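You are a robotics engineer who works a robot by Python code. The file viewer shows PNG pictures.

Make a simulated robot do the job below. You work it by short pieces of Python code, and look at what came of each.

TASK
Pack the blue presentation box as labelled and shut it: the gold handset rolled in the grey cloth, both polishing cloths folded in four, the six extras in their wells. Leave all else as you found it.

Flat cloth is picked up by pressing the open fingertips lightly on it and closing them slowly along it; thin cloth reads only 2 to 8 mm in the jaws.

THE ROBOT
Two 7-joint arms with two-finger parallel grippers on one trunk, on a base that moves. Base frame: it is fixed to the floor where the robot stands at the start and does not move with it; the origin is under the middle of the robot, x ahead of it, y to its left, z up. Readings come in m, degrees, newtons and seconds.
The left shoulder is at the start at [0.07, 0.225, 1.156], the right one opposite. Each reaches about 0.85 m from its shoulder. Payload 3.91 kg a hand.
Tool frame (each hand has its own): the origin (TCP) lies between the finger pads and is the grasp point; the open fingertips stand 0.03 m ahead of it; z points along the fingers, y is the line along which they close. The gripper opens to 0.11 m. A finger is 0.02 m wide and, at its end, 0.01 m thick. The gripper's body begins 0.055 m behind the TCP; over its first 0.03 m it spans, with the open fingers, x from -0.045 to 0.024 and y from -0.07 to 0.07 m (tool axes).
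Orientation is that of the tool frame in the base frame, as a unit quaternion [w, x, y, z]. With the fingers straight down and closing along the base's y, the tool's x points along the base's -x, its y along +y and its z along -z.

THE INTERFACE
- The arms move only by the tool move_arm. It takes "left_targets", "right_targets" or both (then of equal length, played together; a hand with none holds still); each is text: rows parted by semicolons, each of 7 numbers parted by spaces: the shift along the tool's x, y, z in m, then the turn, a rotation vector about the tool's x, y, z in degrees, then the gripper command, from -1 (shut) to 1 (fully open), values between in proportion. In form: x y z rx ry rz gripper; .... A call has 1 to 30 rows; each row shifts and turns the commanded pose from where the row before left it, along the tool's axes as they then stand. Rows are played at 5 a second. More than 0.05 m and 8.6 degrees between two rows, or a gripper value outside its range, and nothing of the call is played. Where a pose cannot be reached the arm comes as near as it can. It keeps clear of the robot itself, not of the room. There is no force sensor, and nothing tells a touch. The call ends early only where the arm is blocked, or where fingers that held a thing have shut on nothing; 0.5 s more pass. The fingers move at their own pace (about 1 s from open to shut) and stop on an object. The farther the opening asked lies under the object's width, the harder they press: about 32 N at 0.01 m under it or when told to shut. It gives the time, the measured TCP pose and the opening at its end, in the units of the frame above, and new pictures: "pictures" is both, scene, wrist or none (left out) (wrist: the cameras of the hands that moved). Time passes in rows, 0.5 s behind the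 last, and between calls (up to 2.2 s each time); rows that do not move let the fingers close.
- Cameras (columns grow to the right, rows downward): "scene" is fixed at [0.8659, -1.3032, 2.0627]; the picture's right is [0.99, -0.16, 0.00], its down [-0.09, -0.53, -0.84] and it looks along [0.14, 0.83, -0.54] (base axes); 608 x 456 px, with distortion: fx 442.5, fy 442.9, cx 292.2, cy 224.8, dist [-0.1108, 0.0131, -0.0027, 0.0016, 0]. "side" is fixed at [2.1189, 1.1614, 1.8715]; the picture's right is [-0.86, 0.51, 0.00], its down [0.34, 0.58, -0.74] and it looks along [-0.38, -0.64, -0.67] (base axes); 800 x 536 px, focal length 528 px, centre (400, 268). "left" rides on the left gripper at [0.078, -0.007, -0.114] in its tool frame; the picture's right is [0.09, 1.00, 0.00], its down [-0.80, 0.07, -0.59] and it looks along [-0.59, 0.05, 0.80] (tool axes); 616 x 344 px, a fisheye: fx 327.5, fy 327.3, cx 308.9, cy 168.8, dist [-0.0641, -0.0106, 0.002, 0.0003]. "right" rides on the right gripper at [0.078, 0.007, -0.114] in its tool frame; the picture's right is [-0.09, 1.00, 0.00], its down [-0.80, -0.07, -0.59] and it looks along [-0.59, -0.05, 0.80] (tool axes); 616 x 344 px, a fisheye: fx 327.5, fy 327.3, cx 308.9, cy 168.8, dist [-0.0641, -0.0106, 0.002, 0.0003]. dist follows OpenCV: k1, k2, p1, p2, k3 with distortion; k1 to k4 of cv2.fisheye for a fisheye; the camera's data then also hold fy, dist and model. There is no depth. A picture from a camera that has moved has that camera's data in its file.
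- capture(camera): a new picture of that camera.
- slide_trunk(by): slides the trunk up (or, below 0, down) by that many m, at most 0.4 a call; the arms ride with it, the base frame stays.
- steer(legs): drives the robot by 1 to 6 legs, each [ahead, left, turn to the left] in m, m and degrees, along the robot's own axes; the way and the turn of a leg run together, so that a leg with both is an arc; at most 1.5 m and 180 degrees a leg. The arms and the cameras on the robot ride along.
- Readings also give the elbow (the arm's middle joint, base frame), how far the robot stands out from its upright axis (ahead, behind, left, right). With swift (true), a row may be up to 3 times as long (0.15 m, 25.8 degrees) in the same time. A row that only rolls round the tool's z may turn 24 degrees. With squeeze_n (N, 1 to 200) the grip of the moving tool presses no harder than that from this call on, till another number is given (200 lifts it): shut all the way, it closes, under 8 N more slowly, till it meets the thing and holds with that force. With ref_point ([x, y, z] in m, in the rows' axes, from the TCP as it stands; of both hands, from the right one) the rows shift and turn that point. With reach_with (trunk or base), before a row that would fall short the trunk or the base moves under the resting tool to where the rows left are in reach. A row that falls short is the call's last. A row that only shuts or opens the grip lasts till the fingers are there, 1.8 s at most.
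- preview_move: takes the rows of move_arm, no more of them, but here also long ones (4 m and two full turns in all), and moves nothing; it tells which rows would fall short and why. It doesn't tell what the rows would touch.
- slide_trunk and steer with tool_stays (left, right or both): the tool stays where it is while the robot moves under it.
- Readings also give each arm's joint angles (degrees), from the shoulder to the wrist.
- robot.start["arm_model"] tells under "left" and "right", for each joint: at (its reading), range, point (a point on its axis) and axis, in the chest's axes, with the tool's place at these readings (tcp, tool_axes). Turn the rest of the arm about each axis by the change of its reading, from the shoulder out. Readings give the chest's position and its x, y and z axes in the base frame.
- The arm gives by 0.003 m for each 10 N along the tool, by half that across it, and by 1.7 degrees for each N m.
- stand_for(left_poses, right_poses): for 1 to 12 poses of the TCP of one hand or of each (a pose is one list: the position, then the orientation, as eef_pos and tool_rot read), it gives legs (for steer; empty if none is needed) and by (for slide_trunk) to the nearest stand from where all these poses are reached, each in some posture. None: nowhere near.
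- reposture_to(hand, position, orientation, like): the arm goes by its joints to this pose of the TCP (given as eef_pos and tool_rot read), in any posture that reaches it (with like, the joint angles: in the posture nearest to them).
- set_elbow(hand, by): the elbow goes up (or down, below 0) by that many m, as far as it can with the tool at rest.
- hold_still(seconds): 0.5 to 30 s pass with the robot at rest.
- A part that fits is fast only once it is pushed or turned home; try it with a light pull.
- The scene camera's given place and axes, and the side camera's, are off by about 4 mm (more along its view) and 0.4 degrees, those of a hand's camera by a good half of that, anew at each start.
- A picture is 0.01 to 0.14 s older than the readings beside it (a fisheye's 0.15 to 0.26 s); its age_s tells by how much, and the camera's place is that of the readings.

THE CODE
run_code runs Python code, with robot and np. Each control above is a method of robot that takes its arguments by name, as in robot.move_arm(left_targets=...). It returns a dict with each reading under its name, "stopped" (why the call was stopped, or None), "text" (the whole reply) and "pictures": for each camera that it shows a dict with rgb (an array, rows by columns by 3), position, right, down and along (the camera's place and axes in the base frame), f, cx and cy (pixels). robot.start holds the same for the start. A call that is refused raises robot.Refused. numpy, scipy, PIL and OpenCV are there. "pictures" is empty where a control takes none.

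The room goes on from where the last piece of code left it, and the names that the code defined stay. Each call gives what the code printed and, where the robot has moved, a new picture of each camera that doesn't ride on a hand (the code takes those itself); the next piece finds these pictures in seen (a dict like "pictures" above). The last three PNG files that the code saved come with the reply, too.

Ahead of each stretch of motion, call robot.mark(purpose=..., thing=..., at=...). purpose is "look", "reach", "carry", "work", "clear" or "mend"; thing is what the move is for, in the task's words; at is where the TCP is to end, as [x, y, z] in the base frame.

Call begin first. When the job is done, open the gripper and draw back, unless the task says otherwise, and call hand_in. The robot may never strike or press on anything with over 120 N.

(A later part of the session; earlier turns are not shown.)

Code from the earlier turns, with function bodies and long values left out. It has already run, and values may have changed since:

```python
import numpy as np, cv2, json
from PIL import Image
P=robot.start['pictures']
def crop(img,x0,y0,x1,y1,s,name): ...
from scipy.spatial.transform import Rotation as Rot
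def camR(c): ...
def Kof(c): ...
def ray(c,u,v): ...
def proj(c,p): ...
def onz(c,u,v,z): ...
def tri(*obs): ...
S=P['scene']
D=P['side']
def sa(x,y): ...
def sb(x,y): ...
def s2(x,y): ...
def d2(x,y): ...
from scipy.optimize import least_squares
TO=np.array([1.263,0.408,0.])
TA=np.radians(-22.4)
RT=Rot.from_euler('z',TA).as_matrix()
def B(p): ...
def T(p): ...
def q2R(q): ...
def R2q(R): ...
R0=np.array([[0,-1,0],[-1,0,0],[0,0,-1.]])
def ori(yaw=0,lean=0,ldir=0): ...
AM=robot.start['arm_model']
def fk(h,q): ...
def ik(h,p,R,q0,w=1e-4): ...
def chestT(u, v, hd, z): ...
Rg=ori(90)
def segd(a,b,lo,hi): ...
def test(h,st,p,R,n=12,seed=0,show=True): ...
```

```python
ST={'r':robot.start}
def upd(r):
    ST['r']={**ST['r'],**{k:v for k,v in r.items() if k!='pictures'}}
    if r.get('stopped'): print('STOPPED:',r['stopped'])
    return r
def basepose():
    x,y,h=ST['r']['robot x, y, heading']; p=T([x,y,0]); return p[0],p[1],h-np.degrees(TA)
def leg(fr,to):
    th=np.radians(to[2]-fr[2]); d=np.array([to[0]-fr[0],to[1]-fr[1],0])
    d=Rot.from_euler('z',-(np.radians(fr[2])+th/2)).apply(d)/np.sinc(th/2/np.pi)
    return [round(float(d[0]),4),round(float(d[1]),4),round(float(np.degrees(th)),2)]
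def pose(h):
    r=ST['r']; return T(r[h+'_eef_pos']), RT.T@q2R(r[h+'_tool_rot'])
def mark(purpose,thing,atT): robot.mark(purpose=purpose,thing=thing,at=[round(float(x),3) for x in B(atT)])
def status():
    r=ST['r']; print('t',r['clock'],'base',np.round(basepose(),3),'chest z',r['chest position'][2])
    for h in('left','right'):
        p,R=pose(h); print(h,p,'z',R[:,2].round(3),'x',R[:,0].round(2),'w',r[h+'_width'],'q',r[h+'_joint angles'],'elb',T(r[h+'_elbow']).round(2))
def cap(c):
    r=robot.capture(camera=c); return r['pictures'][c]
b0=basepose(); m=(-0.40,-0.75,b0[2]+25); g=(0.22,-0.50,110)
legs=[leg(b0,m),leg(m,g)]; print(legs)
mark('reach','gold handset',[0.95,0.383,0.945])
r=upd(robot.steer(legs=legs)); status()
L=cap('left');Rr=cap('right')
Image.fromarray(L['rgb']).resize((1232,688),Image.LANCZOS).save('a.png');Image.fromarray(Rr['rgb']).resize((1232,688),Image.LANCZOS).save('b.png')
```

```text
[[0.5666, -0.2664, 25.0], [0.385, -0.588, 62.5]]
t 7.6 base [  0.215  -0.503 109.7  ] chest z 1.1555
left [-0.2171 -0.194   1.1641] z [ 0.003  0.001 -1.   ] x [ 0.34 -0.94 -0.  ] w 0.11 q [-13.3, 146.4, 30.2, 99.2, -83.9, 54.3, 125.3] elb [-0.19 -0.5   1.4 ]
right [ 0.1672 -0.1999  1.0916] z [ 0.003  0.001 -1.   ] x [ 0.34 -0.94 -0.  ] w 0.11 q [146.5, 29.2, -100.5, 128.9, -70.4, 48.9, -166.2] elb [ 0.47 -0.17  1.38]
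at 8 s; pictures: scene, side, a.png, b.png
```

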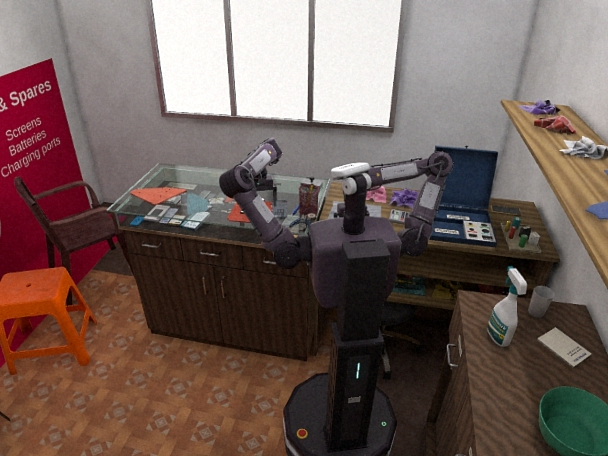

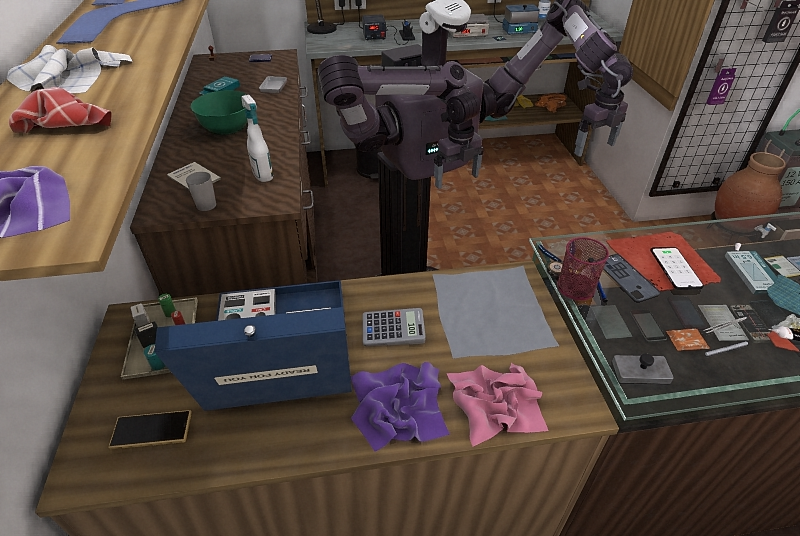

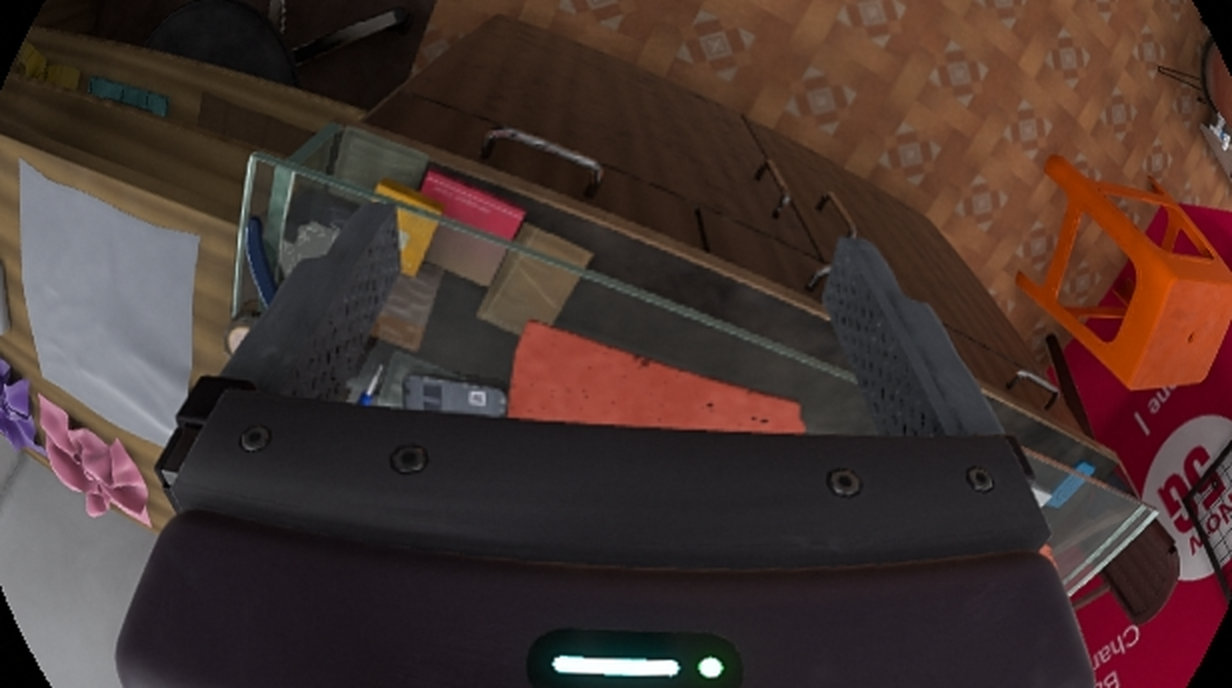

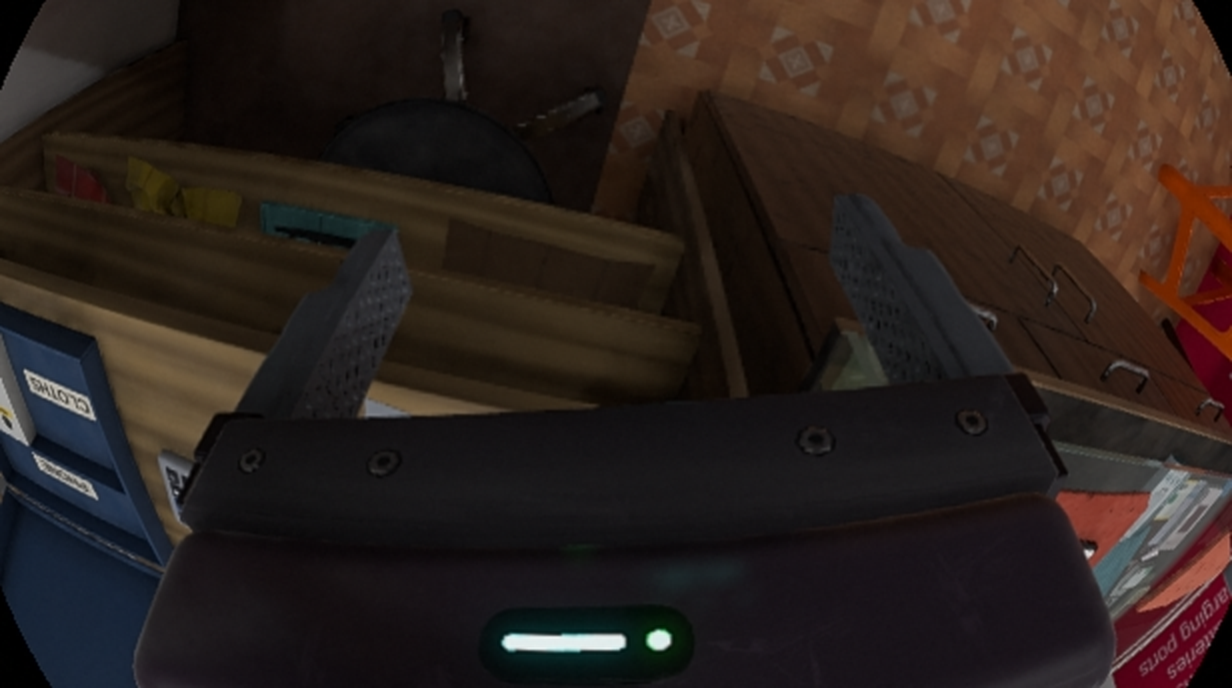

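```python
def h2(c,x,y): return (c,(x+.5)/2-.5,(y+.5)/2-.5)
def TT(*obs):
    p,e=tri(*obs); return T(p),e
def zT(c,u,v,z): return T(onz(c,u,v,z))
for z in (0.03,0.06): print('caster tip',zT(*h2(Rr,453,10),z), 'c2',zT(*h2(Rr,603,98),z))
print('caster',TT(h2(Rr,453,18),(S,300+521/6,270+630/6)))
print('caster2',TT(h2(Rr,597,98),h2(L,402,18),(S,300+232/6,270+505/6)))
print('glass top corner',TT(h2(L,253,155),d2(1061,478)))
print('grey fl',TT(h2(L,199,237),sb(1332,49)),'grey fr',TT(h2(L,20,159),sb(1059,74)))
print('box fl',TT(h2(Rr,96,339),sb(783,93)))
print('cab corner floor',zT(*h2(Rr,706,90),0),zT(*h2(L,497,14),0),'table panel',zT(*h2(Rr,672,112),0))
Sn=seen['scene']
crop(Sn['rgb'],260,300,500,456,6,'a.png')
for xy in [(765,910),(815,918)]: print(zT(S,300+xy[0]/6,270+xy[1]/6,0))
print('handle',TT(s2(897,692),d2(625,415)),TT(s2(900,730),d2(622,385)))
Rg=ori(90)
print(robot.stand_for(right_poses=[list(B([0.925,0.383,0.945]))+R2q(RT@Rg)])['text'])
```

```text
caster tip [ 0.4455 -0.0677  0.03  ] c2 [0.1365 0.0443 0.03  ]
caster tip [ 0.4389 -0.0729  0.06  ] c2 [0.1377 0.0362 0.06  ]
caster (array([ 0.4452, -0.0506,  0.0243]), [0.0016, 0.0016])
caster2 (array([0.1498, 0.0553, 0.0072]), [0.0039, 0.0047, 0.0084])
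glass top corner (array([-0.0241, -0.0677,  0.9369]), [0.0009, 0.0009])
grey fl (array([0.0219, 0.0227, 0.9202]), [0.0009, 0.0009]) grey fr (array([0.2702, 0.0223, 0.9205]), [0.0025, 0.0025])
box fl (array([0.5114, 0.0229, 0.9301]), [0.0036, 0.0036])
cab corner floor [-0.0473 -0.0164  0.    ] [-0.0366 -0.0163  0.    ] table panel [0.0017 0.0454 0.    ]
[ 0.6757 -0.2935  0.    ]
[ 0.7187 -0.2934  0.    ]
handle (array([ 0.5983, -0.5069,  0.7991]), [0.0076, 0.0076]) (array([ 0.6002, -0.5996,  0.7995]), [0.0062, 0.0062])
legs: None
by: None
at 8 s; pictures: scene, side, a.png
```

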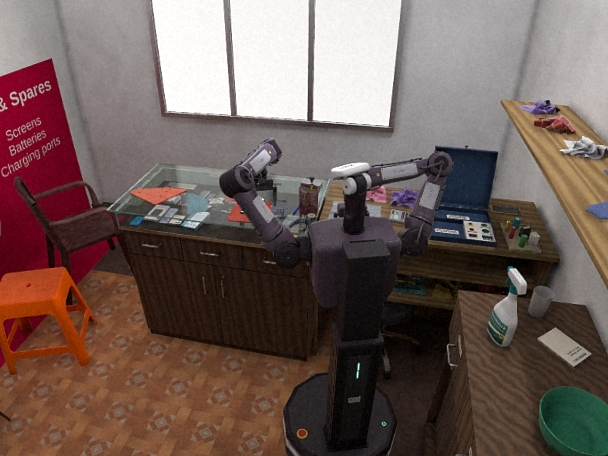

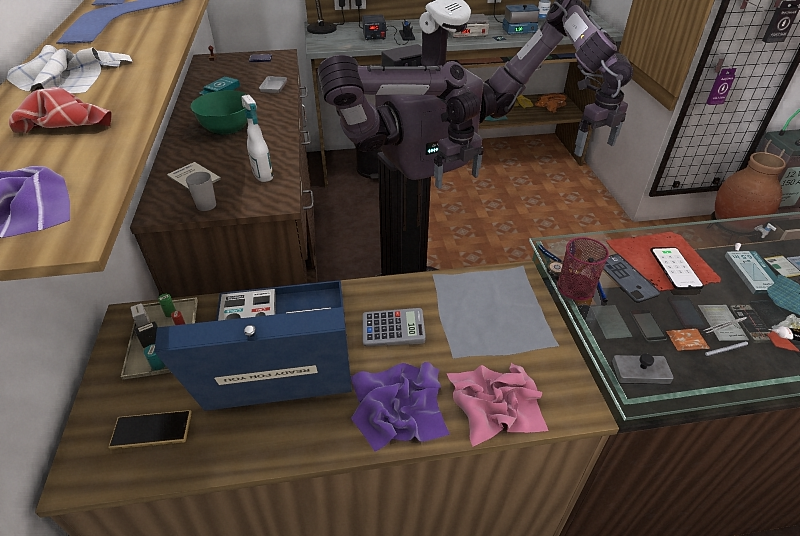

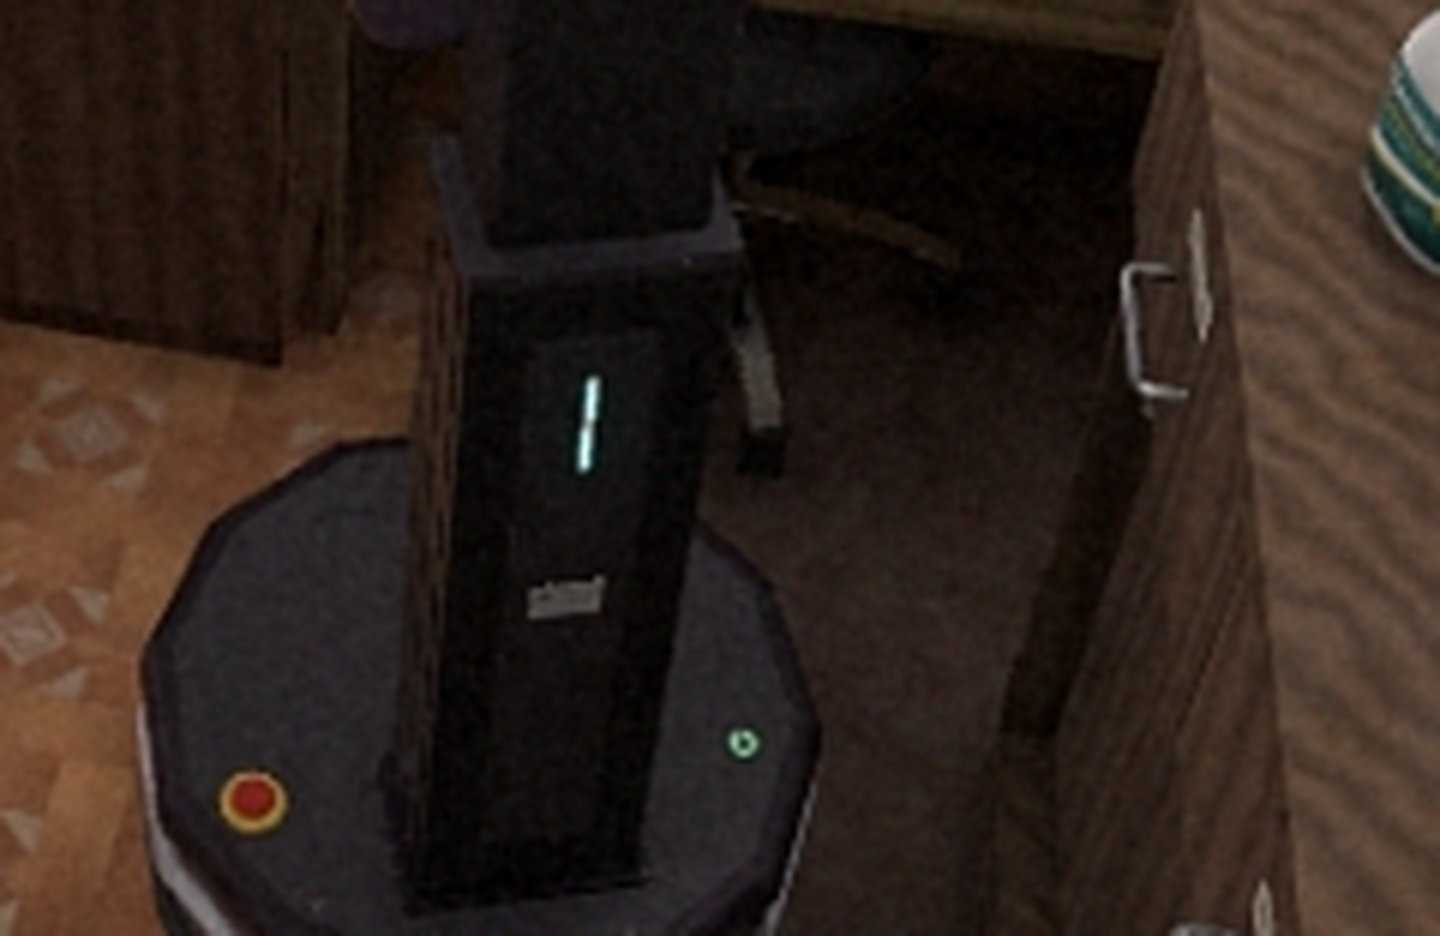

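```python
from scipy.spatial.transform import Slerp
def interp(p0,Ra,p1,Rb,n):
    s=Slerp([0,1],Rot.from_matrix([Ra,Rb])); return [(np.array(p0)+(np.array(p1)-np.array(p0))*t,s(t).as_matrix()) for t in np.linspace(0,1,n+1)[1:]]
def track(h,st,q,way,n=8):
    c,Rc=chestT(*st); p,R,_=fk(h,q); p=Rc@p+c; R=Rc@R; q=np.array(q,float)
    for p1,R1 in way:
        em=0
        for pp,RR in interp(p,R,p1,R1,n):
            q,e=ik(h,Rc.T@(pp-c),Rc.T@RR,q,w=2e-3); em=max(em,e)
        pts=fk(h,q)[2]@Rc.T+c
        lid=min(segd(pts[a],pts[b],np.array([.515,.35,.9]),np.array([.818,.43,1.23])) for a,b in((3,4),(4,5),(5,6)))
        print(np.round(p1,3),'err %.3f'%em,q.round(0),'elb',pts[3].round(2),'wr',pts[5].round(2),'lid %.3f'%lid)
        p,R=p1,R1
    return q
st=(0.34,-0.35,30,1.155)
q0=ST['r']['right_joint angles']
print('camera on left (yaw -90)')
track('right',st,q0,[([0.6,0.0,1.1],ori(-20)),([0.85,0.12,1.1],ori(-70)),([0.925,0.43,0.945],ori(-90,30,265)),([0.925,0.33,0.945],ori(-90)),([0.8,0.1,1.1],ori(-90))])
print('camera away (yaw -180)')
track('right',st,q0,[([0.6,0.0,1.1],ori(-40)),([0.85,0.12,1.1],ori(-130)),([0.925,0.415,0.945],ori(-180,35,265)),([0.925,0.35,0.945],ori(-180,20,265)),([0.925,0.32,0.945],ori(-270)),([0.8,0.1,1.1],ori(-270))])
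print('camera near')
track('right',st,q0,[([0.6,0.0,1.1],ori(0)),([0.85,0.12,1.1],ori(0)),([0.925,0.32,0.945],ori(90))])
Image.fromarray(P['left']['rgb'][100:344,0:160]).resize((640,976),Image.LANCZOS).save('a.png')
crop(D['rgb'],270,60,350,290,6,'b.png')
```

```text
camera on left (yaw -90)
[0.6 0.  1.1] err 0.164 [ 170.   41. -147.  144.  -84.   48. -155.] elb [ 0.64 -0.04  1.38] wr [0.4  0.02 1.21] lid 0.344
[0.85 0.12 1.1 ] err 0.393 [ 170.   27. -147.  144.  -84.   41. -103.] elb [ 0.58 -0.06  1.42] wr [0.38 0.01 1.21] lid 0.345
[0.925 0.43  0.945] err 0.483 [ -66.  109.   -4.   22.   -0.   50. -134.] elb [0.7  0.05 1.18] wr [0.91 0.33 1.11] lid 0.088
[0.925 0.33  0.945] err 0.004 [ -66.  112.  -23.   19.    2.   79. -128.] elb [0.69 0.05 1.18] wr [0.92 0.33 1.14] lid 0.097
[0.8 0.1 1.1] err 0.008 [  30.  147.  -50.  100.  -76.   44. -172.] elb [ 0.71 -0.19  1.37] wr [0.79 0.1  1.29] lid 0.249
camera away (yaw -180)
[0.6 0.  1.1] err 0.164 [ 170.   41. -147.  144.  -84.   48. -135.] elb [ 0.64 -0.04  1.38] wr [0.4  0.02 1.21] lid 0.344
[0.85 0.12 1.1 ] err 0.393 [ 170.   27. -147.  144.  -84.   41.  -43.] elb [ 0.58 -0.06  1.42] wr [0.38 0.01 1.21] lid 0.345
[0.925 0.415 0.945] err 0.480 [ 114.   77. -146.   23.  -40.   37.  -90.] elb [0.71 0.03 1.17] wr [0.92 0.31 1.1 ] lid 0.092
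[0.925 0.35  0.945] err 0.000 [ 108.   72. -147.   12.  -61.   46. -104.] elb [0.69 0.05 1.17] wr [0.92 0.29 1.12] lid 0.084
[0.925 0.32  0.945] err 0.036 [ 103.   68. -147.    8.  -78.   44.  -24.] elb [0.68 0.07 1.17] wr [0.89 0.28 1.13] lid 0.059
[0.8 0.1 1.1] err 0.259 [ 115.   71. -147.    2.  -84.   38.  -37.] elb [0.69 0.05 1.19] wr [0.93 0.24 1.17] lid 0.121
camera near
[0.6 0.  1.1] err 0.165 [ 170.   42. -147.  144.  -84.   48. -172.] elb [ 0.64 -0.04  1.38] wr [0.4  0.02 1.21] lid 0.344
[0.85 0.12 1.1 ] err 0.393 [ 170.   27. -147.  144.  -84.   41. -172.] elb [ 0.58 -0.06  1.42] wr [0.38 0.01 1.21] lid 0.345
[0.925 0.32  0.945] err 0.557 [ 122.   15. -147.  144.  -84.    1. -172.] elb [0.43 0.08 1.3 ] wr [ 0.38 -0.03  1.02] lid 0.294
at 8 s; pictures: a.png, b.png
```

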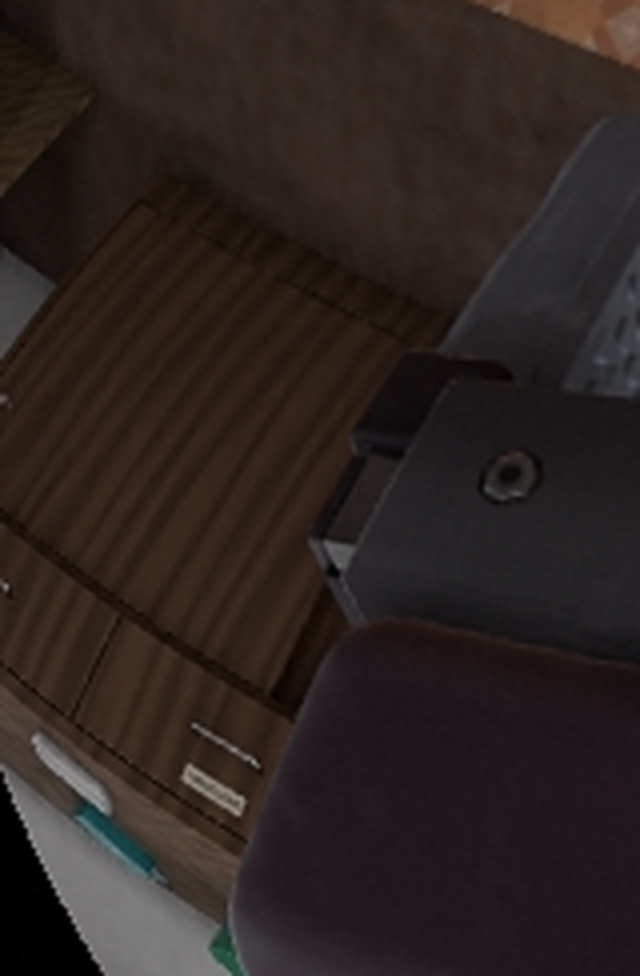

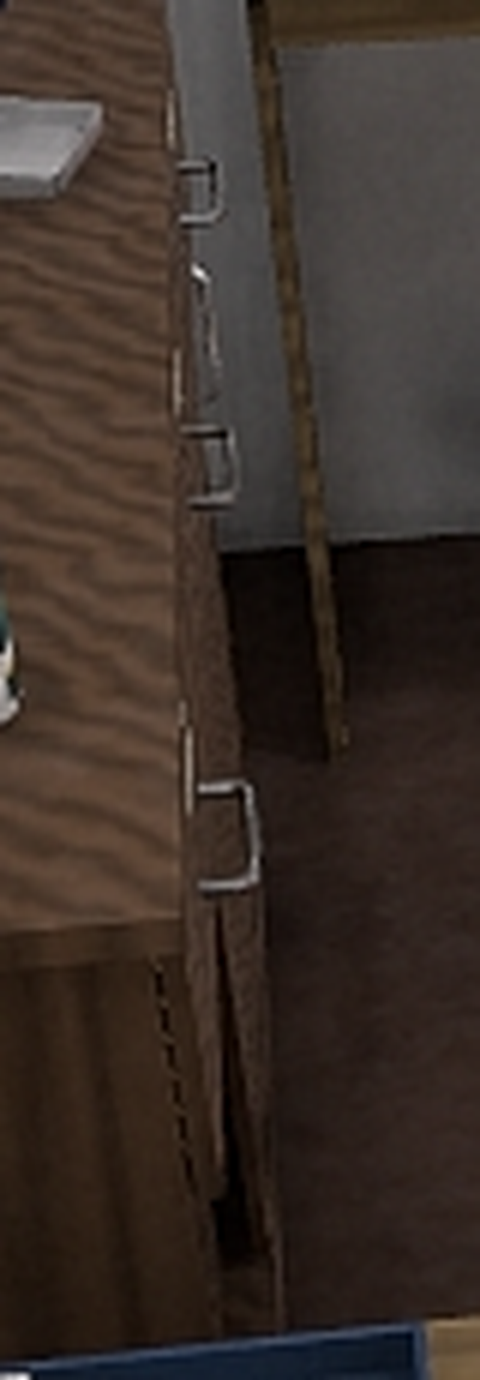

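```python
def fkfast_setup():
    out={}
    for h in AM:
        m=AM[h]; ax=np.array(m['axis'],float); ax/=np.linalg.norm(ax,axis=1)[:,None]
        Ks=np.array([[[0,-a[2],a[1]],[a[2],0,-a[0]],[-a[1],a[0],0]] for a in ax])
        U,_,Vt=np.linalg.svd(np.array(m['tool_axes']).T)
        out[h]=(ax,np.array(m['point']),Ks,Ks@Ks,np.array(m['at']),np.array(m['tcp']),U@Vt,np.array(m['range']).T)
    return out
FS=fkfast_setup()
def fkj(h,q):
    ax,pt,K,K2,at,tcp,ta,_=FS[h]; d=np.radians(np.array(q)-at); R=np.eye(3); t=np.zeros(3); Pp=np.zeros((7,3)); A=np.zeros((7,3))
    Rs=np.eye(3)+np.sin(d)[:,None,None]*K+(1-np.cos(d))[:,None,None]*K2
    for i in range(7):
        Pp[i]=R@pt[i]+t; A[i]=R@ax[i]; t=t+R@(pt[i]-Rs[i]@pt[i]); R=R@Rs[i]
    p=R@tcp+t
    J=np.vstack([np.cross(A,p-Pp).T,0.2*A.T])
    return p,R@ta,Pp,J
def ikf(h,p,R,q,it=60,center=0.15):
    lo,hi=FS[h][7]; q=np.array(q,float); mid=(lo+hi)/2; half=(hi-lo)/2
    for k in range(it):
        pp,RR,_,J=fkj(h,q); e=np.r_[p-pp,0.2*cv2.Rodrigues(R@RR.T)[0].ravel()]
        Ji=J.T@np.linalg.inv(J@J.T+1e-4*np.eye(6)); s=(q-mid)/half
        dq=Ji@e+((np.eye(7)-Ji@J)@(-center*s**5) if k<it-8 else 0)
        dq*=min(1,0.3/(np.abs(dq).max()+1e-9)); q=np.clip(q+np.degrees(dq),lo,hi)
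    pp,RR,_,J=fkj(h,q); e=np.r_[p-pp,0.2*cv2.Rodrigues(R@RR.T)[0].ravel()]
    return q,np.linalg.norm(e)
def sol(h,st,p,R,q,it=60):
    c,Rc=chestT(*st); q,e=ikf(h,Rc.T@(np.array(p)-c),Rc.T@R,q,it); pts=fkj(h,q)[2]@Rc.T+c
    return q,e,pts
QN=np.array([30,30,0,80,0,-80,0.])
for z in (1.25,1.35,1.43):
    print('chest',z)
    st=(0.2,-0.33,0,z)
    for nm,p,R in [('near',[.22,.03,.945],ori(0)),('near tilt',[.22,.03,.945],ori(0,30,270)),('mid back',[.22,.16,.945],ori(0,30,90)),('far',[.22,.29,.945],ori(0)),('far tilt',[.22,.35,.945],ori(0,30,270)),('high',[.25,.2,1.2],ori(0)),('box',[.67,.25,.95],ori(90)),('ph',[.15,.13,.945],ori(90))]:
        q,e,pts=sol('right',st,p,R,QN); print('  %-10s %.3f'%(nm,e),q.round(0),pts[3].round(2))
for z in (1.155,1.22,1.28):
    st=(0.34,-0.35,30,z); print('chest',z)
    for nm,p,R in [('over',[.75,.05,1.1],ori(40)),('hook',[.925,.418,.945],ori(90,30,262)),('grasp',[.92,.32,.945],ori(90)),('grasp lean',[.925,.32,.945],ori(90,10,180)),('teal',[.94,.22,.97],ori(0)),('well',[.72,.06,.97],ori(0))]:
        q,e,pts=sol('right',st,p,R,QN); print('  %-10s %.3f'%(nm,e),q.round(0),pts[3].round(2))
```

```text
chest 1.25
  near       0.043 [   7.    0.  -38.  118.    8. -115.   31.] [ 0.41 -0.21  0.95]
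  near tilt  0.000 [  15.   25.  -59.  130.   -3. -101.   65.] [ 0.54 -0.18  0.98]
  mid back   0.096 [  38.  -18.  -13.   66.    8. -115.   16.] [ 0.33 -0.07  1.04]
  far        0.000 [  47.  -15.  -17.   56.   12. -104.   11.] [ 0.34 -0.04  1.07]
  far tilt   0.000 [ 41.  -5. -28.  66.  -4. -78.  32.] [ 0.39 -0.05  1.04]
  high       0.157 [  61.  -15.  -14.   86.    6. -115.   17.] [ 0.34 -0.    1.13]
  box        0.000 [  44.   15.   31.   61.  -36. -109.  -88.] [ 0.51 -0.05  1.06]
  ph         0.010 [  24.  -12.  -37.   90.   12. -115.  -62.] [ 0.35 -0.13  0.99]
chest 1.35
  near       0.000 [   0.    4.  -40.  109.   12. -107.   28.] [ 0.43 -0.25  1.05]
  near tilt  0.000 [ 22.  32. -76. 119.   8. -86.  70.] [ 0.57 -0.16  1.11]
  mid back   0.021 [  35.  -16.  -15.   53.   13. -115.   10.] [ 0.34 -0.08  1.13]
  far        0.000 [ 44. -14. -14.  43.  -5. -90.  25.] [ 0.35 -0.05  1.16]
  far tilt   0.000 [ 40.  -3. -34.  53.  -7. -64.  41.] [ 0.4  -0.06  1.13]
  high       0.104 [  45.  -12.  -19.   90.    7. -115.   17.] [ 0.36 -0.04  1.16]
  box        0.000 [ 43.  23.  21.  41. -54. -89. -67.] [ 0.55 -0.06  1.17]
  ph         0.000 [  17.  -12.  -31.   82.   -7. -103.  -50.] [ 0.35 -0.16  1.08]
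chest 1.43
  near       0.000 [ -3.   3. -37.  98.   9. -94.  28.] [ 0.43 -0.26  1.13]
  near tilt  0.000 [ 16.  27. -80. 105.  35. -73.  47.] [ 0.54 -0.18  1.17]
  mid back   0.000 [  39.  -18.   -8.   34.    4. -104.   15.] [ 0.33 -0.07  1.22]
  far        0.000 [ 55. -16. -13.  13.  -4. -69.  24.] [ 0.34 -0.02  1.28]
  far tilt   0.000 [ 44.  -7. -40.  33.  -6. -48.  45.] [ 0.38 -0.05  1.23]
  high       0.053 [  35.   -9.  -21.   90.    9. -115.   15.] [ 0.37 -0.08  1.2 ]
  box        0.000 [ 44.  25.   9.  27. -37. -72. -79.] [ 0.56 -0.06  1.25]
  ph         0.000 [ 19. -11. -29.  67. -32. -89. -28.] [ 0.36 -0.15  1.16]
chest 1.155
  over       0.408 [  34.   61.   57.  134.   -4. -115.  -86.] [0.69 0.03 1.05]
  hook       0.000 [  51.   65.   45.   21.  -25.  -68. -109.] [0.69 0.04 1.09]
  grasp      0.000 [  56.   69.   35.   18.  -26.  -97. -107.] [0.7  0.04 1.11]
  grasp lean 0.000 [ 47.  68.  36.  24. -46. -94. -87.] [0.71 0.03 1.1 ]
  teal       0.012 [  20.   55.   69.   60.   -5. -115.  -44.] [0.7  0.   1.01]
  well       0.188 [   7.   20.   71.  132.   -0. -115.  -42.] [ 0.59 -0.08  0.88]
chest 1.22
  over       0.277 [  15.   39.   73.  131.   -4. -115.  -86.] [ 0.65 -0.02  1.01]
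  hook       0.000 [  49.   63.   50.   14.  -12.  -61. -123.] [0.69 0.05 1.15]
  grasp      0.000 [  47.   66.   40.   16.  -16.  -90. -116.] [0.7  0.04 1.16]
  grasp lean 0.000 [ 37.  65.  40.  24. -39. -86. -91.] [0.7  0.03 1.14]
  teal       0.000 [  16.   50.   73.   58.   -9. -111.  -41.] [ 0.68 -0.01  1.05]
  well       0.104 [   1.    7.   72.  129.    1. -115.  -43.] [ 0.54 -0.14  0.93]
chest 1.28
  over       0.185 [   8.   23.   76.  129.   -3. -115.  -86.] [ 0.6  -0.08  1.01]
  hook       0.026 [  51.   65.   56.    2.   -0.  -50. -138.] [0.7  0.04 1.22]
  grasp      0.004 [  49.   64.   38.    7.    0.  -80. -130.] [0.69 0.05 1.21]
  grasp lean 0.000 [  33.   61.   40.   21.  -24.  -80. -103.] [0.69 0.03 1.18]
  teal       0.000 [  14.   47.   75.   54.  -12. -103.  -38.] [ 0.68 -0.02  1.1 ]
  well       0.041 [  -3.   -1.   71.  125.    4. -115.  -44.] [ 0.52 -0.18  0.98]
at 8 s; pictures: none, as the robot has not moved
```

```python
GR={'left':1.0,'right':1.0}
def g_of(w): return float(np.clip(w/0.055-1,-1,1))
def ang(Ra,Rb): return np.degrees(np.linalg.norm(Rot.from_matrix(Ra.T@Rb).as_rotvec()))
def path(h,way,step=0.04,astep=8.0,start=None,smooth=0):
    """way: list of (p,R,g[,n]); None keeps the last. returns list of (p,R,g)"""
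    p,R,g=start if start is not None else (*pose(h),GR[h]); out=[]
    for w in way:
        p1=p if w[0] is None else np.array(w[0],float); R1=R if w[1] is None else w[1]; g1=g if w[2] is None else w[2]
        n=max(1,int(np.ceil(np.linalg.norm(p1-p)/step-1e-6)),int(np.ceil(ang(R,R1)/astep-1e-6)))
        if len(w)>3: n=max(w[3],int(np.ceil(np.linalg.norm(p1-p)/0.049)),int(np.ceil(ang(R,R1)/8.5)))
        for i,(pp,RR) in enumerate(interp(p,R,p1,R1,n)): out.append((pp,RR,g+(g1-g)*(i+1)/n))
        p,R,g=p1,R1,g1
    for _ in range(smooth):
        ps=np.array([(start[0] if start is not None else pose(h)[0])]+[o[0] for o in out]); ps[1:-1]=.25*ps[:-2]+.5*ps[1:-1]+.25*ps[2:]
        out=[(ps[i+1],o[1],o[2]) for i,o in enumerate(out)]
    return out
def rows(p,R,L):
    s=[]
    for p1,R1,g in L:
        d=R.T@(p1-p); rv=np.degrees(Rot.from_matrix(R.T@R1).as_rotvec())
        s.append(' '.join('%.5f'%x for x in d)+' '+' '.join('%.3f'%x for x in rv)+' %.3f'%g); p,R=p1,R1
    return '; '.join(s)
def preview(left=None,right=None):
    kw={}
    for h,L in(('left',left),('right',right)):
        if L:
            if len(L)>30: L=[L[int(round(i))] for i in np.linspace(0,len(L)-1,30)]
            kw[h+'_targets']=rows(*pose(h),L)
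    r=robot.preview_move(**kw); print(r['text']); return r
def play(left=None,right=None,**kw):
    n=max(len(left or []),len(right or [])); Ls={}
    for h,L in(('left',left),('right',right)):
        if L: Ls[h]=list(L)+[L[-1]]*(n-len(L))
    k=int(np.ceil(n/30)); cuts=np.linspace(0,n,k+1).round().astype(int)
    for a,b in zip(cuts[:-1],cuts[1:]):
        args={h+'_targets':rows(*pose(h),L[a:b]) for h,L in Ls.items()}
        r=upd(robot.move_arm(**args,**kw)); bad=bool(r.get('stopped'))
        for h,L in Ls.items():
            GR[h]=L[b-1][2]; p,R=pose(h); e=p-L[b-1][0]
            print(h,'at',p,'err',e,'%.1fdeg'%ang(R,L[b-1][1]),'w',r[h+'_width'],'q',np.round(r[h+'_joint angles']).astype(int),'elb',T(r[h+'_elbow']).round(2))
            if np.linalg.norm(e)>0.015: bad=True
        if bad: print(r['text'][:600]); return r
    return r
def as_if(stand,p,R):
    """pose p,R as it would be relative to robot at stand=(u,v,az,z), mapped to the present stand"""
    u,v,az=basepose(); Ra=Rot.from_euler('z',az-stand[2],degrees=True).as_matrix()
    return Ra@(np.array(p)-[stand[0],stand[1],stand[3]])+[u,v,ST['r']['chest position'][2]],Ra@R
stand=(0.34,-0.35,120,1.22)
way=[([0.5,0.05,1.08],ori(30)),([0.75,0.08,1.06],ori(50)),([0.9,0.2,1.05],ori(80,15,262)),([0.925,0.40,1.0],ori(90,30,262)),([0.925,0.418,0.945],ori(90,30,262))]
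preview(right=path('right',[(*as_if(stand,p,R),1) for p,R in way]))
```

```text
right hand would fall short: row 3, 4, 5, 6, 7, 8, 9, 10, 11, 12, 13, 14, 15, 16, 17, 18, 19, 20, 21, 22, 23, 24, 25, 26 (row 3: joint 1, 7 at its end (1 is at the shoulder); short by 0.022 m and 0.0 degrees; another posture of the arm reaches the last pose; with reach_with the robot looks for a place from which the rows are in reach)
at 8 s; pictures: scene, side
```

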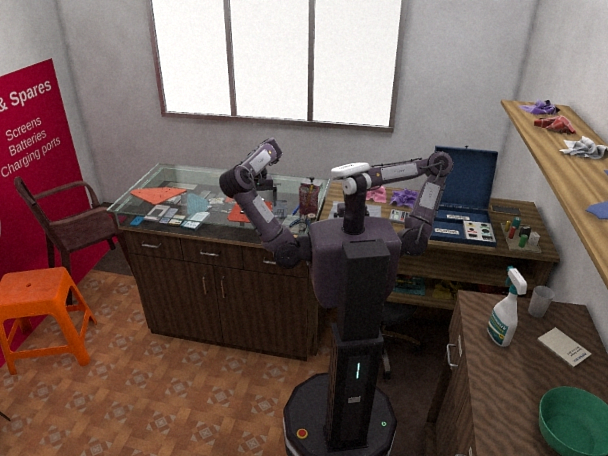

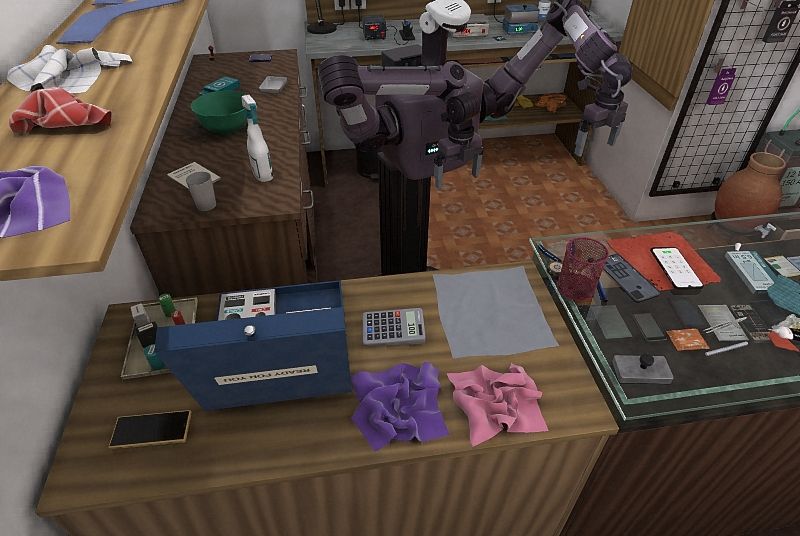

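```python
def jpath(h,st,qa,qb,n=8):
    c,Rc=chestT(*st)
    for t in np.linspace(0,1,n+1):
        q=np.array(qa)*(1-t)+np.array(qb)*t; p,R,pts,_=fkj(h,q)
        print('   %.2f tcp'%t,(Rc@p+c).round(2),'z',(Rc@R[:,2]).round(2),'wr',(Rc@pts[5]+c).round(2),'elb',(Rc@pts[3]+c).round(2))
st=(0.34,-0.35,30,1.23)
q0=ST['r']['right_joint angles']
for p,R in [([0.78,0.10,1.08],ori(50,35,235)),([0.72,0.08,1.08],ori(40,40,240)),([0.85,0.13,1.08],ori(60,30,240))]:
    q,e,pts=sol('right',st,p,R,QN); print(p,'%.3f'%e,q.round(0),pts[3].round(2)); jpath('right',st,q0,q)
    for p2,R2 in [([0.9,0.22,1.05],ori(80,30,255)),([0.925,0.40,1.0],ori(90,30,262)),([0.925,0.418,0.945],ori(90,30,262)),([0.92,0.32,0.945],ori(90)),([0.92,0.25,1.05],ori(90,10,260))]:
        q,e,pts=sol('right',st,p2,R2,q); print('      ->',p2,'%.3f'%e,q.round(0),pts[3].round(2))
```

```text
[0.78, 0.1, 1.08] 0.000 [  17.    9.   81.  136.  -10. -114.  -98.] [ 0.51 -0.07  0.95]
   0.00 tcp [ 0.25 -0.06  1.17] z [-0.    0.01 -1.  ] wr [ 0.25 -0.07  1.36] elb [0.54 0.02 1.45]
   0.12 tcp [ 0.15 -0.15  1.2 ] z [-0.44 -0.1  -0.89] wr [ 0.24 -0.13  1.37] elb [0.5  0.06 1.41]
   0.25 tcp [ 0.11 -0.23  1.32] z [-0.79 -0.37 -0.49] wr [ 0.26 -0.16  1.41] elb [0.47 0.09 1.36]
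   0.38 tcp [ 0.14 -0.23  1.49] z [-0.89 -0.43  0.16] wr [ 0.31 -0.15  1.46] elb [0.45 0.11 1.29]
   0.50 tcp [ 0.24 -0.1   1.62] z [-0.71 -0.08  0.7 ] wr [ 0.37 -0.08  1.49] elb [0.44 0.11 1.21]
   0.62 tcp [0.39 0.1  1.61] z [-0.35  0.52  0.78] wr [ 0.45 -0.    1.47] elb [0.44 0.1  1.13]
   0.75 tcp [0.55 0.24 1.46] z [0.05 0.94 0.33] wr [0.54 0.06 1.4 ] elb [0.46 0.06 1.06]
   0.88 tcp [0.69 0.24 1.25] z [ 0.31  0.89 -0.34] wr [0.63 0.07 1.31] elb [0.48 0.   0.99]
   1.00 tcp [0.78 0.1  1.08] z [ 0.33  0.47 -0.82] wr [0.72 0.01 1.24] elb [ 0.51 -0.07  0.95]
      -> [0.9, 0.22, 1.05] 0.000 [  31.   33.   86.   92.  -29. -107. -116.] [0.6  0.02 1.03]
      -> [0.925, 0.4, 1.0] 0.000 [  38.   63.   55.   28.  -35.  -69. -100.] [0.7  0.03 1.14]
      -> [0.925, 0.418, 0.945] 0.000 [  51.   63.   51.   11.   -8.  -60. -128.] [0.69 0.05 1.16]
      -> [0.92, 0.32, 0.945] 0.000 [  47.   65.   40.   15.  -12.  -88. -119.] [0.7  0.04 1.16]
      -> [0.92, 0.25, 1.05] 0.000 [  31.   50.   75.   64.  -31. -114. -113.] [0.67 0.02 1.08]
[0.72, 0.08, 1.08] 0.042 [   6.   -3.   73.  144.    9. -110.  -92.] [ 0.49 -0.15  0.93]
   0.00 tcp [ 0.25 -0.06  1.17] z [-0.    0.01 -1.  ] wr [ 0.25 -0.07  1.36] elb [0.54 0.02 1.45]
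   0.12 tcp [ 0.16 -0.16  1.19] z [-0.39 -0.15 -0.91] wr [ 0.23 -0.14  1.36] elb [0.49 0.06 1.41]
   0.25 tcp [ 0.12 -0.27  1.29] z [-0.71 -0.49 -0.51] wr [ 0.25 -0.18  1.39] elb [0.45 0.09 1.34]
   0.38 tcp [ 0.15 -0.28  1.47] z [-0.79 -0.59  0.16] wr [ 0.3  -0.16  1.44] elb [0.43 0.11 1.27]
   0.50 tcp [ 0.23 -0.14  1.6 ] z [-0.65 -0.21  0.73] wr [ 0.36 -0.1   1.46] elb [0.41 0.1  1.18]
   0.62 tcp [0.36 0.07 1.59] z [-0.36  0.47  0.81] wr [ 0.43 -0.01  1.44] elb [0.41 0.07 1.09]
   0.75 tcp [0.5  0.23 1.43] z [-0.05  0.95  0.32] wr [0.51 0.05 1.37] elb [0.43 0.02 1.02]
   0.88 tcp [0.63 0.23 1.2 ] z [ 0.19  0.91 -0.36] wr [0.6  0.06 1.27] elb [ 0.45 -0.06  0.96]
   1.00 tcp [0.73 0.09 1.05] z [ 0.26  0.5  -0.83] wr [ 0.68 -0.    1.2 ] elb [ 0.49 -0.15  0.93]
      -> [0.9, 0.22, 1.05] 0.000 [  31.   33.   86.   92.  -26. -107. -118.] [0.6  0.02 1.02]
      -> [0.925, 0.4, 1.0] 0.000 [  38.   63.   55.   28.  -35.  -69. -100.] [0.7  0.03 1.14]
      -> [0.925, 0.418, 0.945] 0.000 [  51.   63.   51.   11.   -8.  -60. -128.] [0.69 0.05 1.16]
      -> [0.92, 0.32, 0.945] 0.000 [  47.   65.   40.   15.  -12.  -88. -119.] [0.7  0.04 1.16]
      -> [0.92, 0.25, 1.05] 0.000 [  31.   50.   75.   64.  -31. -114. -113.] [0.67 0.02 1.08]
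[0.85, 0.13, 1.08] 0.006 [  23.   23.   85.  118.  -15. -115. -108.] [ 0.57 -0.02  0.98]
   0.00 tcp [ 0.25 -0.06  1.17] z [-0.    0.01 -1.  ] wr [ 0.25 -0.07  1.36] elb [0.54 0.02 1.45]
   0.12 tcp [ 0.14 -0.13  1.23] z [-0.48 -0.09 -0.87] wr [ 0.24 -0.12  1.39] elb [0.51 0.06 1.41]
   0.25 tcp [ 0.1  -0.19  1.36] z [-0.86 -0.29 -0.42] wr [ 0.26 -0.13  1.44] elb [0.49 0.09 1.36]
   0.38 tcp [ 0.13 -0.15  1.54] z [-0.94 -0.27  0.22] wr [ 0.31 -0.1   1.5 ] elb [0.48 0.11 1.3 ]
   0.50 tcp [ 0.25 -0.01  1.65] z [-0.71  0.12  0.69] wr [ 0.39 -0.03  1.52] elb [0.48 0.12 1.23]
   0.62 tcp [0.43 0.18 1.63] z [-0.29  0.66  0.69] wr [0.48 0.05 1.5 ] elb [0.49 0.11 1.15]
   0.75 tcp [0.61 0.29 1.47] z [0.13 0.97 0.21] wr [0.59 0.11 1.43] elb [0.51 0.08 1.09]
   0.88 tcp [0.77 0.27 1.25] z [ 0.35  0.84 -0.42] wr [0.7  0.11 1.33] elb [0.53 0.04 1.03]
   1.00 tcp [0.85 0.13 1.08] z [ 0.27  0.45 -0.85] wr [0.8  0.05 1.24] elb [ 0.57 -0.02  0.98]
      -> [0.9, 0.22, 1.05] 0.000 [  32.   33.   86.   92.  -30. -107. -116.] [0.6  0.02 1.03]
      -> [0.925, 0.4, 1.0] 0.000 [  38.   63.   55.   28.  -35.  -69. -100.] [0.7  0.03 1.14]
      -> [0.925, 0.418, 0.945] 0.000 [  51.   63.   51.   11.   -8.  -60. -128.] [0.69 0.05 1.16]
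      -> [0.92, 0.32, 0.945] 0.000 [  47.   65.   40.   15.  -12.  -88. -119.] [0.7  0.04 1.16]
      -> [0.92, 0.25, 1.05] 0.000 [  31.   50.   75.   64.  -31. -114. -113.] [0.67 0.02 1.08]
at 8 s; pictures: none, as the robot has not moved
```

```python
mark('reach','gold handset',[0.925,0.418,0.945])
r=upd(robot.steer(legs=[leg(basepose(),(0.342,-0.350,120))])); status()
r=upd(robot.slide_trunk(by=0.16,tool_stays='both')); status()
L=cap('left');Rr=cap('right')
def up2(c,name): Image.fromarray(c['rgb']).resize((c['rgb'].shape[1]*2,c['rgb'].shape[0]*2),Image.LANCZOS).save(name)
up2(L,'a.png');up2(Rr,'b.png')
```

```text
t 9.8 base [  0.344  -0.348 120.   ] chest z 1.1555
left [-0.1342 -0.1202  1.1641] z [ 0.002 -0.001 -1.   ] x [ 0.51 -0.86  0.  ] w 0.11 q [-13.4, 146.5, 30.2, 99.2, -83.9, 54.3, 125.3] elb [-0.06 -0.41  1.4 ]
right [ 0.2448 -0.057   1.0911] z [ 0.004  0.001 -1.   ] x [ 0.5  -0.86  0.  ] w 0.11 q [146.5, 29.2, -100.5, 128.8, -70.4, 48.9, -166.2] elb [0.54 0.02 1.38]
t 12.8 base [  0.344  -0.348 120.   ] chest z 1.3148
left [-0.1349 -0.1208  1.1632] z [ 0.002 -0.001 -1.   ] x [ 0.51 -0.86  0.  ] w 0.11 q [-26.3, 133.6, 29.0, 114.3, -67.7, 32.2, 142.0] elb [-0.12 -0.41  1.5 ]
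right [ 0.2446 -0.0573  1.0902] z [ 0.004  0.001 -1.   ] x [ 0.5  -0.86  0.  ] w 0.11 q [127.7, 22.2, -113.9, 135.3, -59.8, 18.7, -159.3] elb [0.47 0.07 1.48]
at 13 s; pictures: scene, side, a.png, b.png
```

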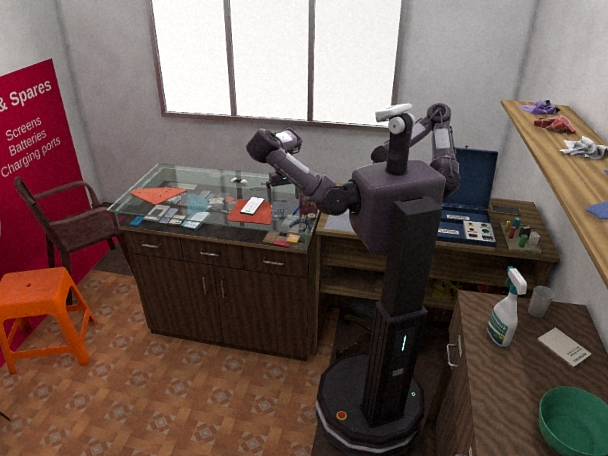

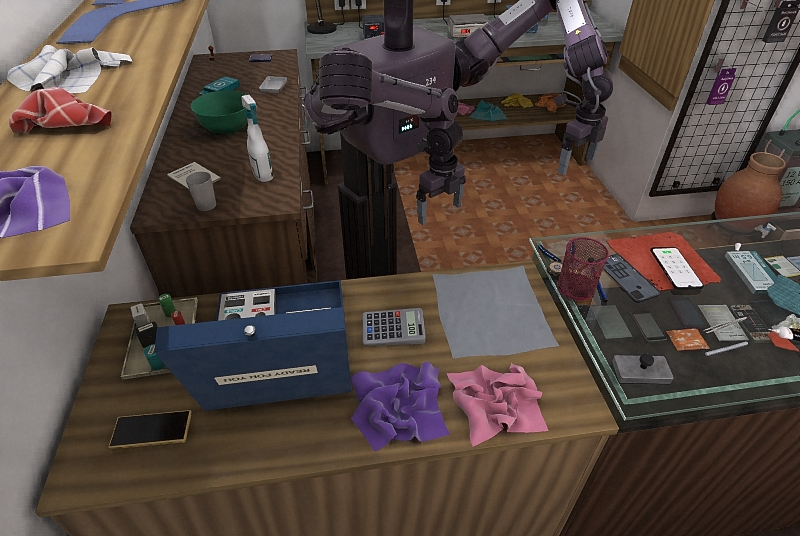

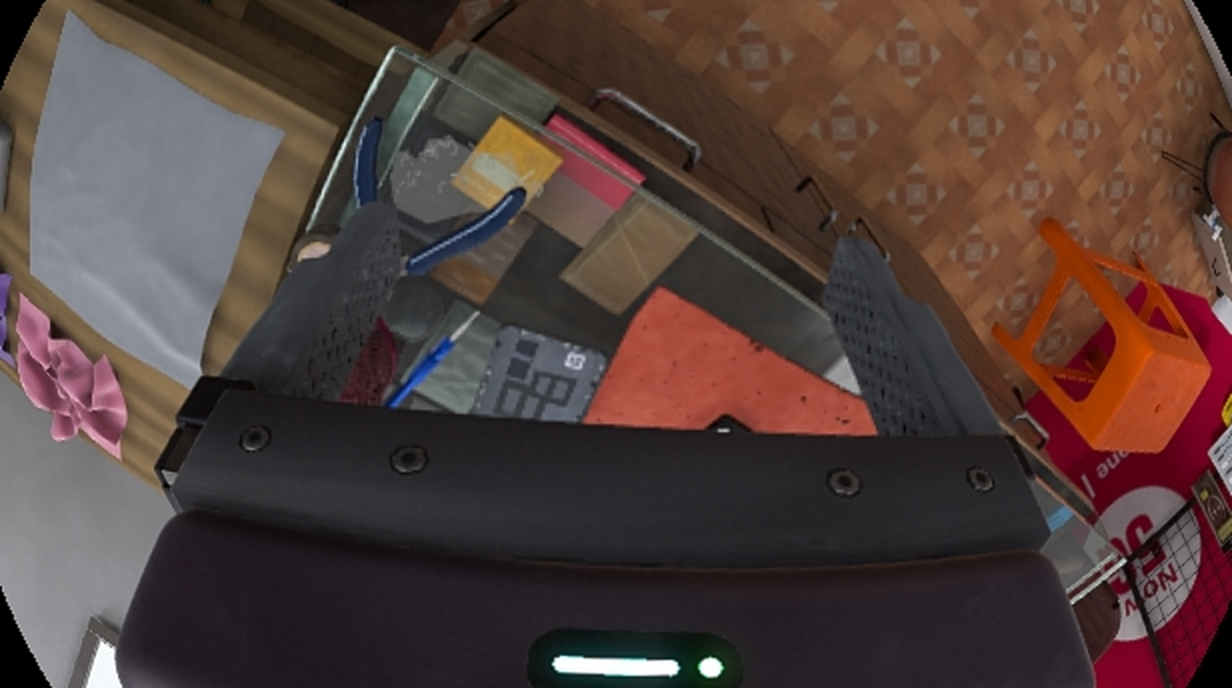

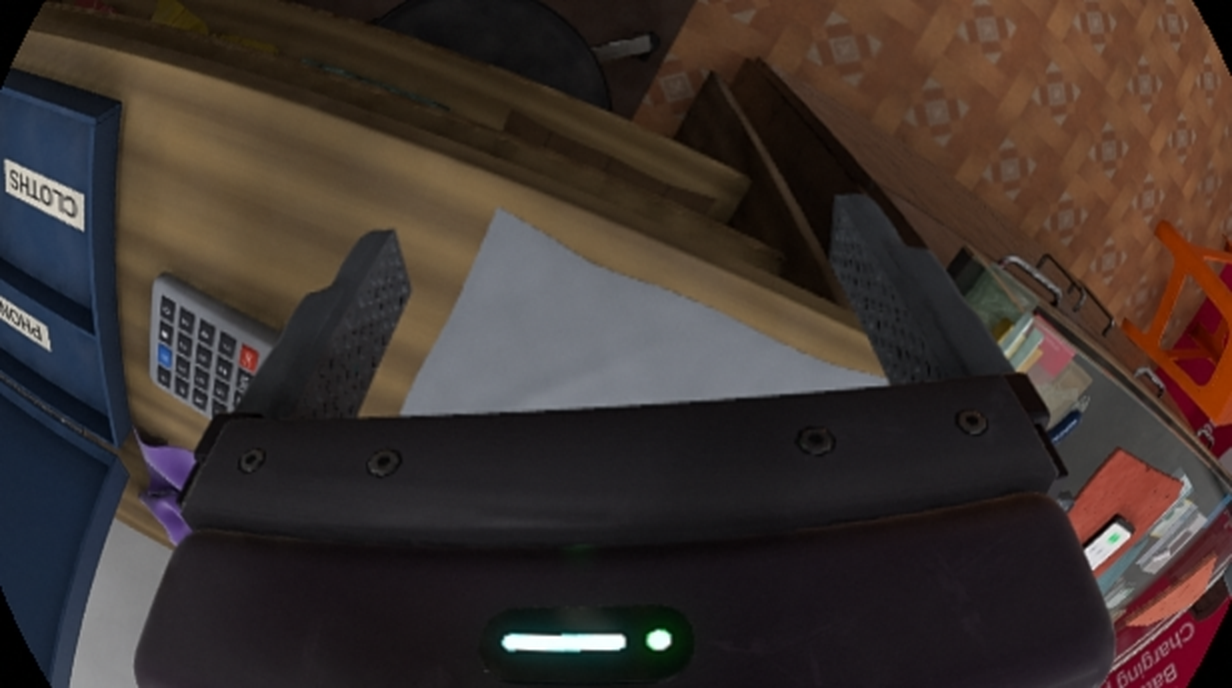

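```python
VIEWS={'L1':L,'R1':Rr}
def stnow():
    u,v,az=basepose(); return (u,v,az-90,ST['r']['chest position'][2])
way=[([0.45,0.03,1.04],ori(30,20,290),1),([0.72,0.07,1.06],ori(40,30,250),1),([0.9,0.2,1.06],ori(70,30,255),1),([0.925,0.36,1.0],ori(90,35,262),1)]
preview(right=path('right',way))
def selfmotion(h,st,q,sgn=-1,n=40):
    c,Rc=chestT(*st); p,R,pts,J=fkj(h,q); q=np.array(q,float); lo,hi=FS[h][7]; prev=None
    for i in range(n):
        _,_,pts,J=fkj(h,q); nv=np.linalg.svd(J)[2][-1]
        if prev is None:
            if (fkj(h,q+nv)[2][3][2]-pts[3][2])*sgn<0: nv=-nv
        elif nv@prev<0: nv=-nv
        prev=nv; q,e=ikf(h,p,R,q+5*nv,it=4,center=0)
        if i%3==0 or e>1e-3: print(q.round(0),(Rc@fkj(h,q)[2][3]+c).round(2),'%.4f'%e)
        if e>1e-3: break
    return q
qq=selfmotion('right',stnow(),ST['r']['right_joint angles'])
print(TT(h2(Rr,498,208),h2(L,70,10),sb(1059,74)),TT(h2(Rr,498,208),h2(L,70,10)))
```

```text
right hand would fall short: row 2, 3, 4, 5, 6, 7, 8, 9, 10, 11, 12, 13, 14, 15, 16, 17, 18, 19, 20, 21, 22, 23, 24 (row 2: joint 4, 5 at its end (1 is at the shoulder); short by 0.01 m and 1.0 degrees; another posture of the arm reaches the last pose; with reach_with the robot looks for a place from which the rows are in reach)
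[ 125.   23. -111.  135.  -63.   18. -160.] [0.48 0.08 1.47] 0.0000
[ 116.   25. -104.  134.  -72.   15. -162.] [0.48 0.1  1.44] 0.0000
[ 108.   27.  -96.  134.  -81.   13. -163.] [0.48 0.11 1.4 ] 0.0000
[ 103.   27.  -92.  133.  -84.   11. -164.] [0.47 0.11 1.38] 0.0040
(array([0.2719, 0.0199, 0.9176]), [0.0034, 0.0039, 0.0023]) (array([0.2749, 0.0241, 0.9103]), [0.0019, 0.0019])
at 13 s; pictures: scene, side
```

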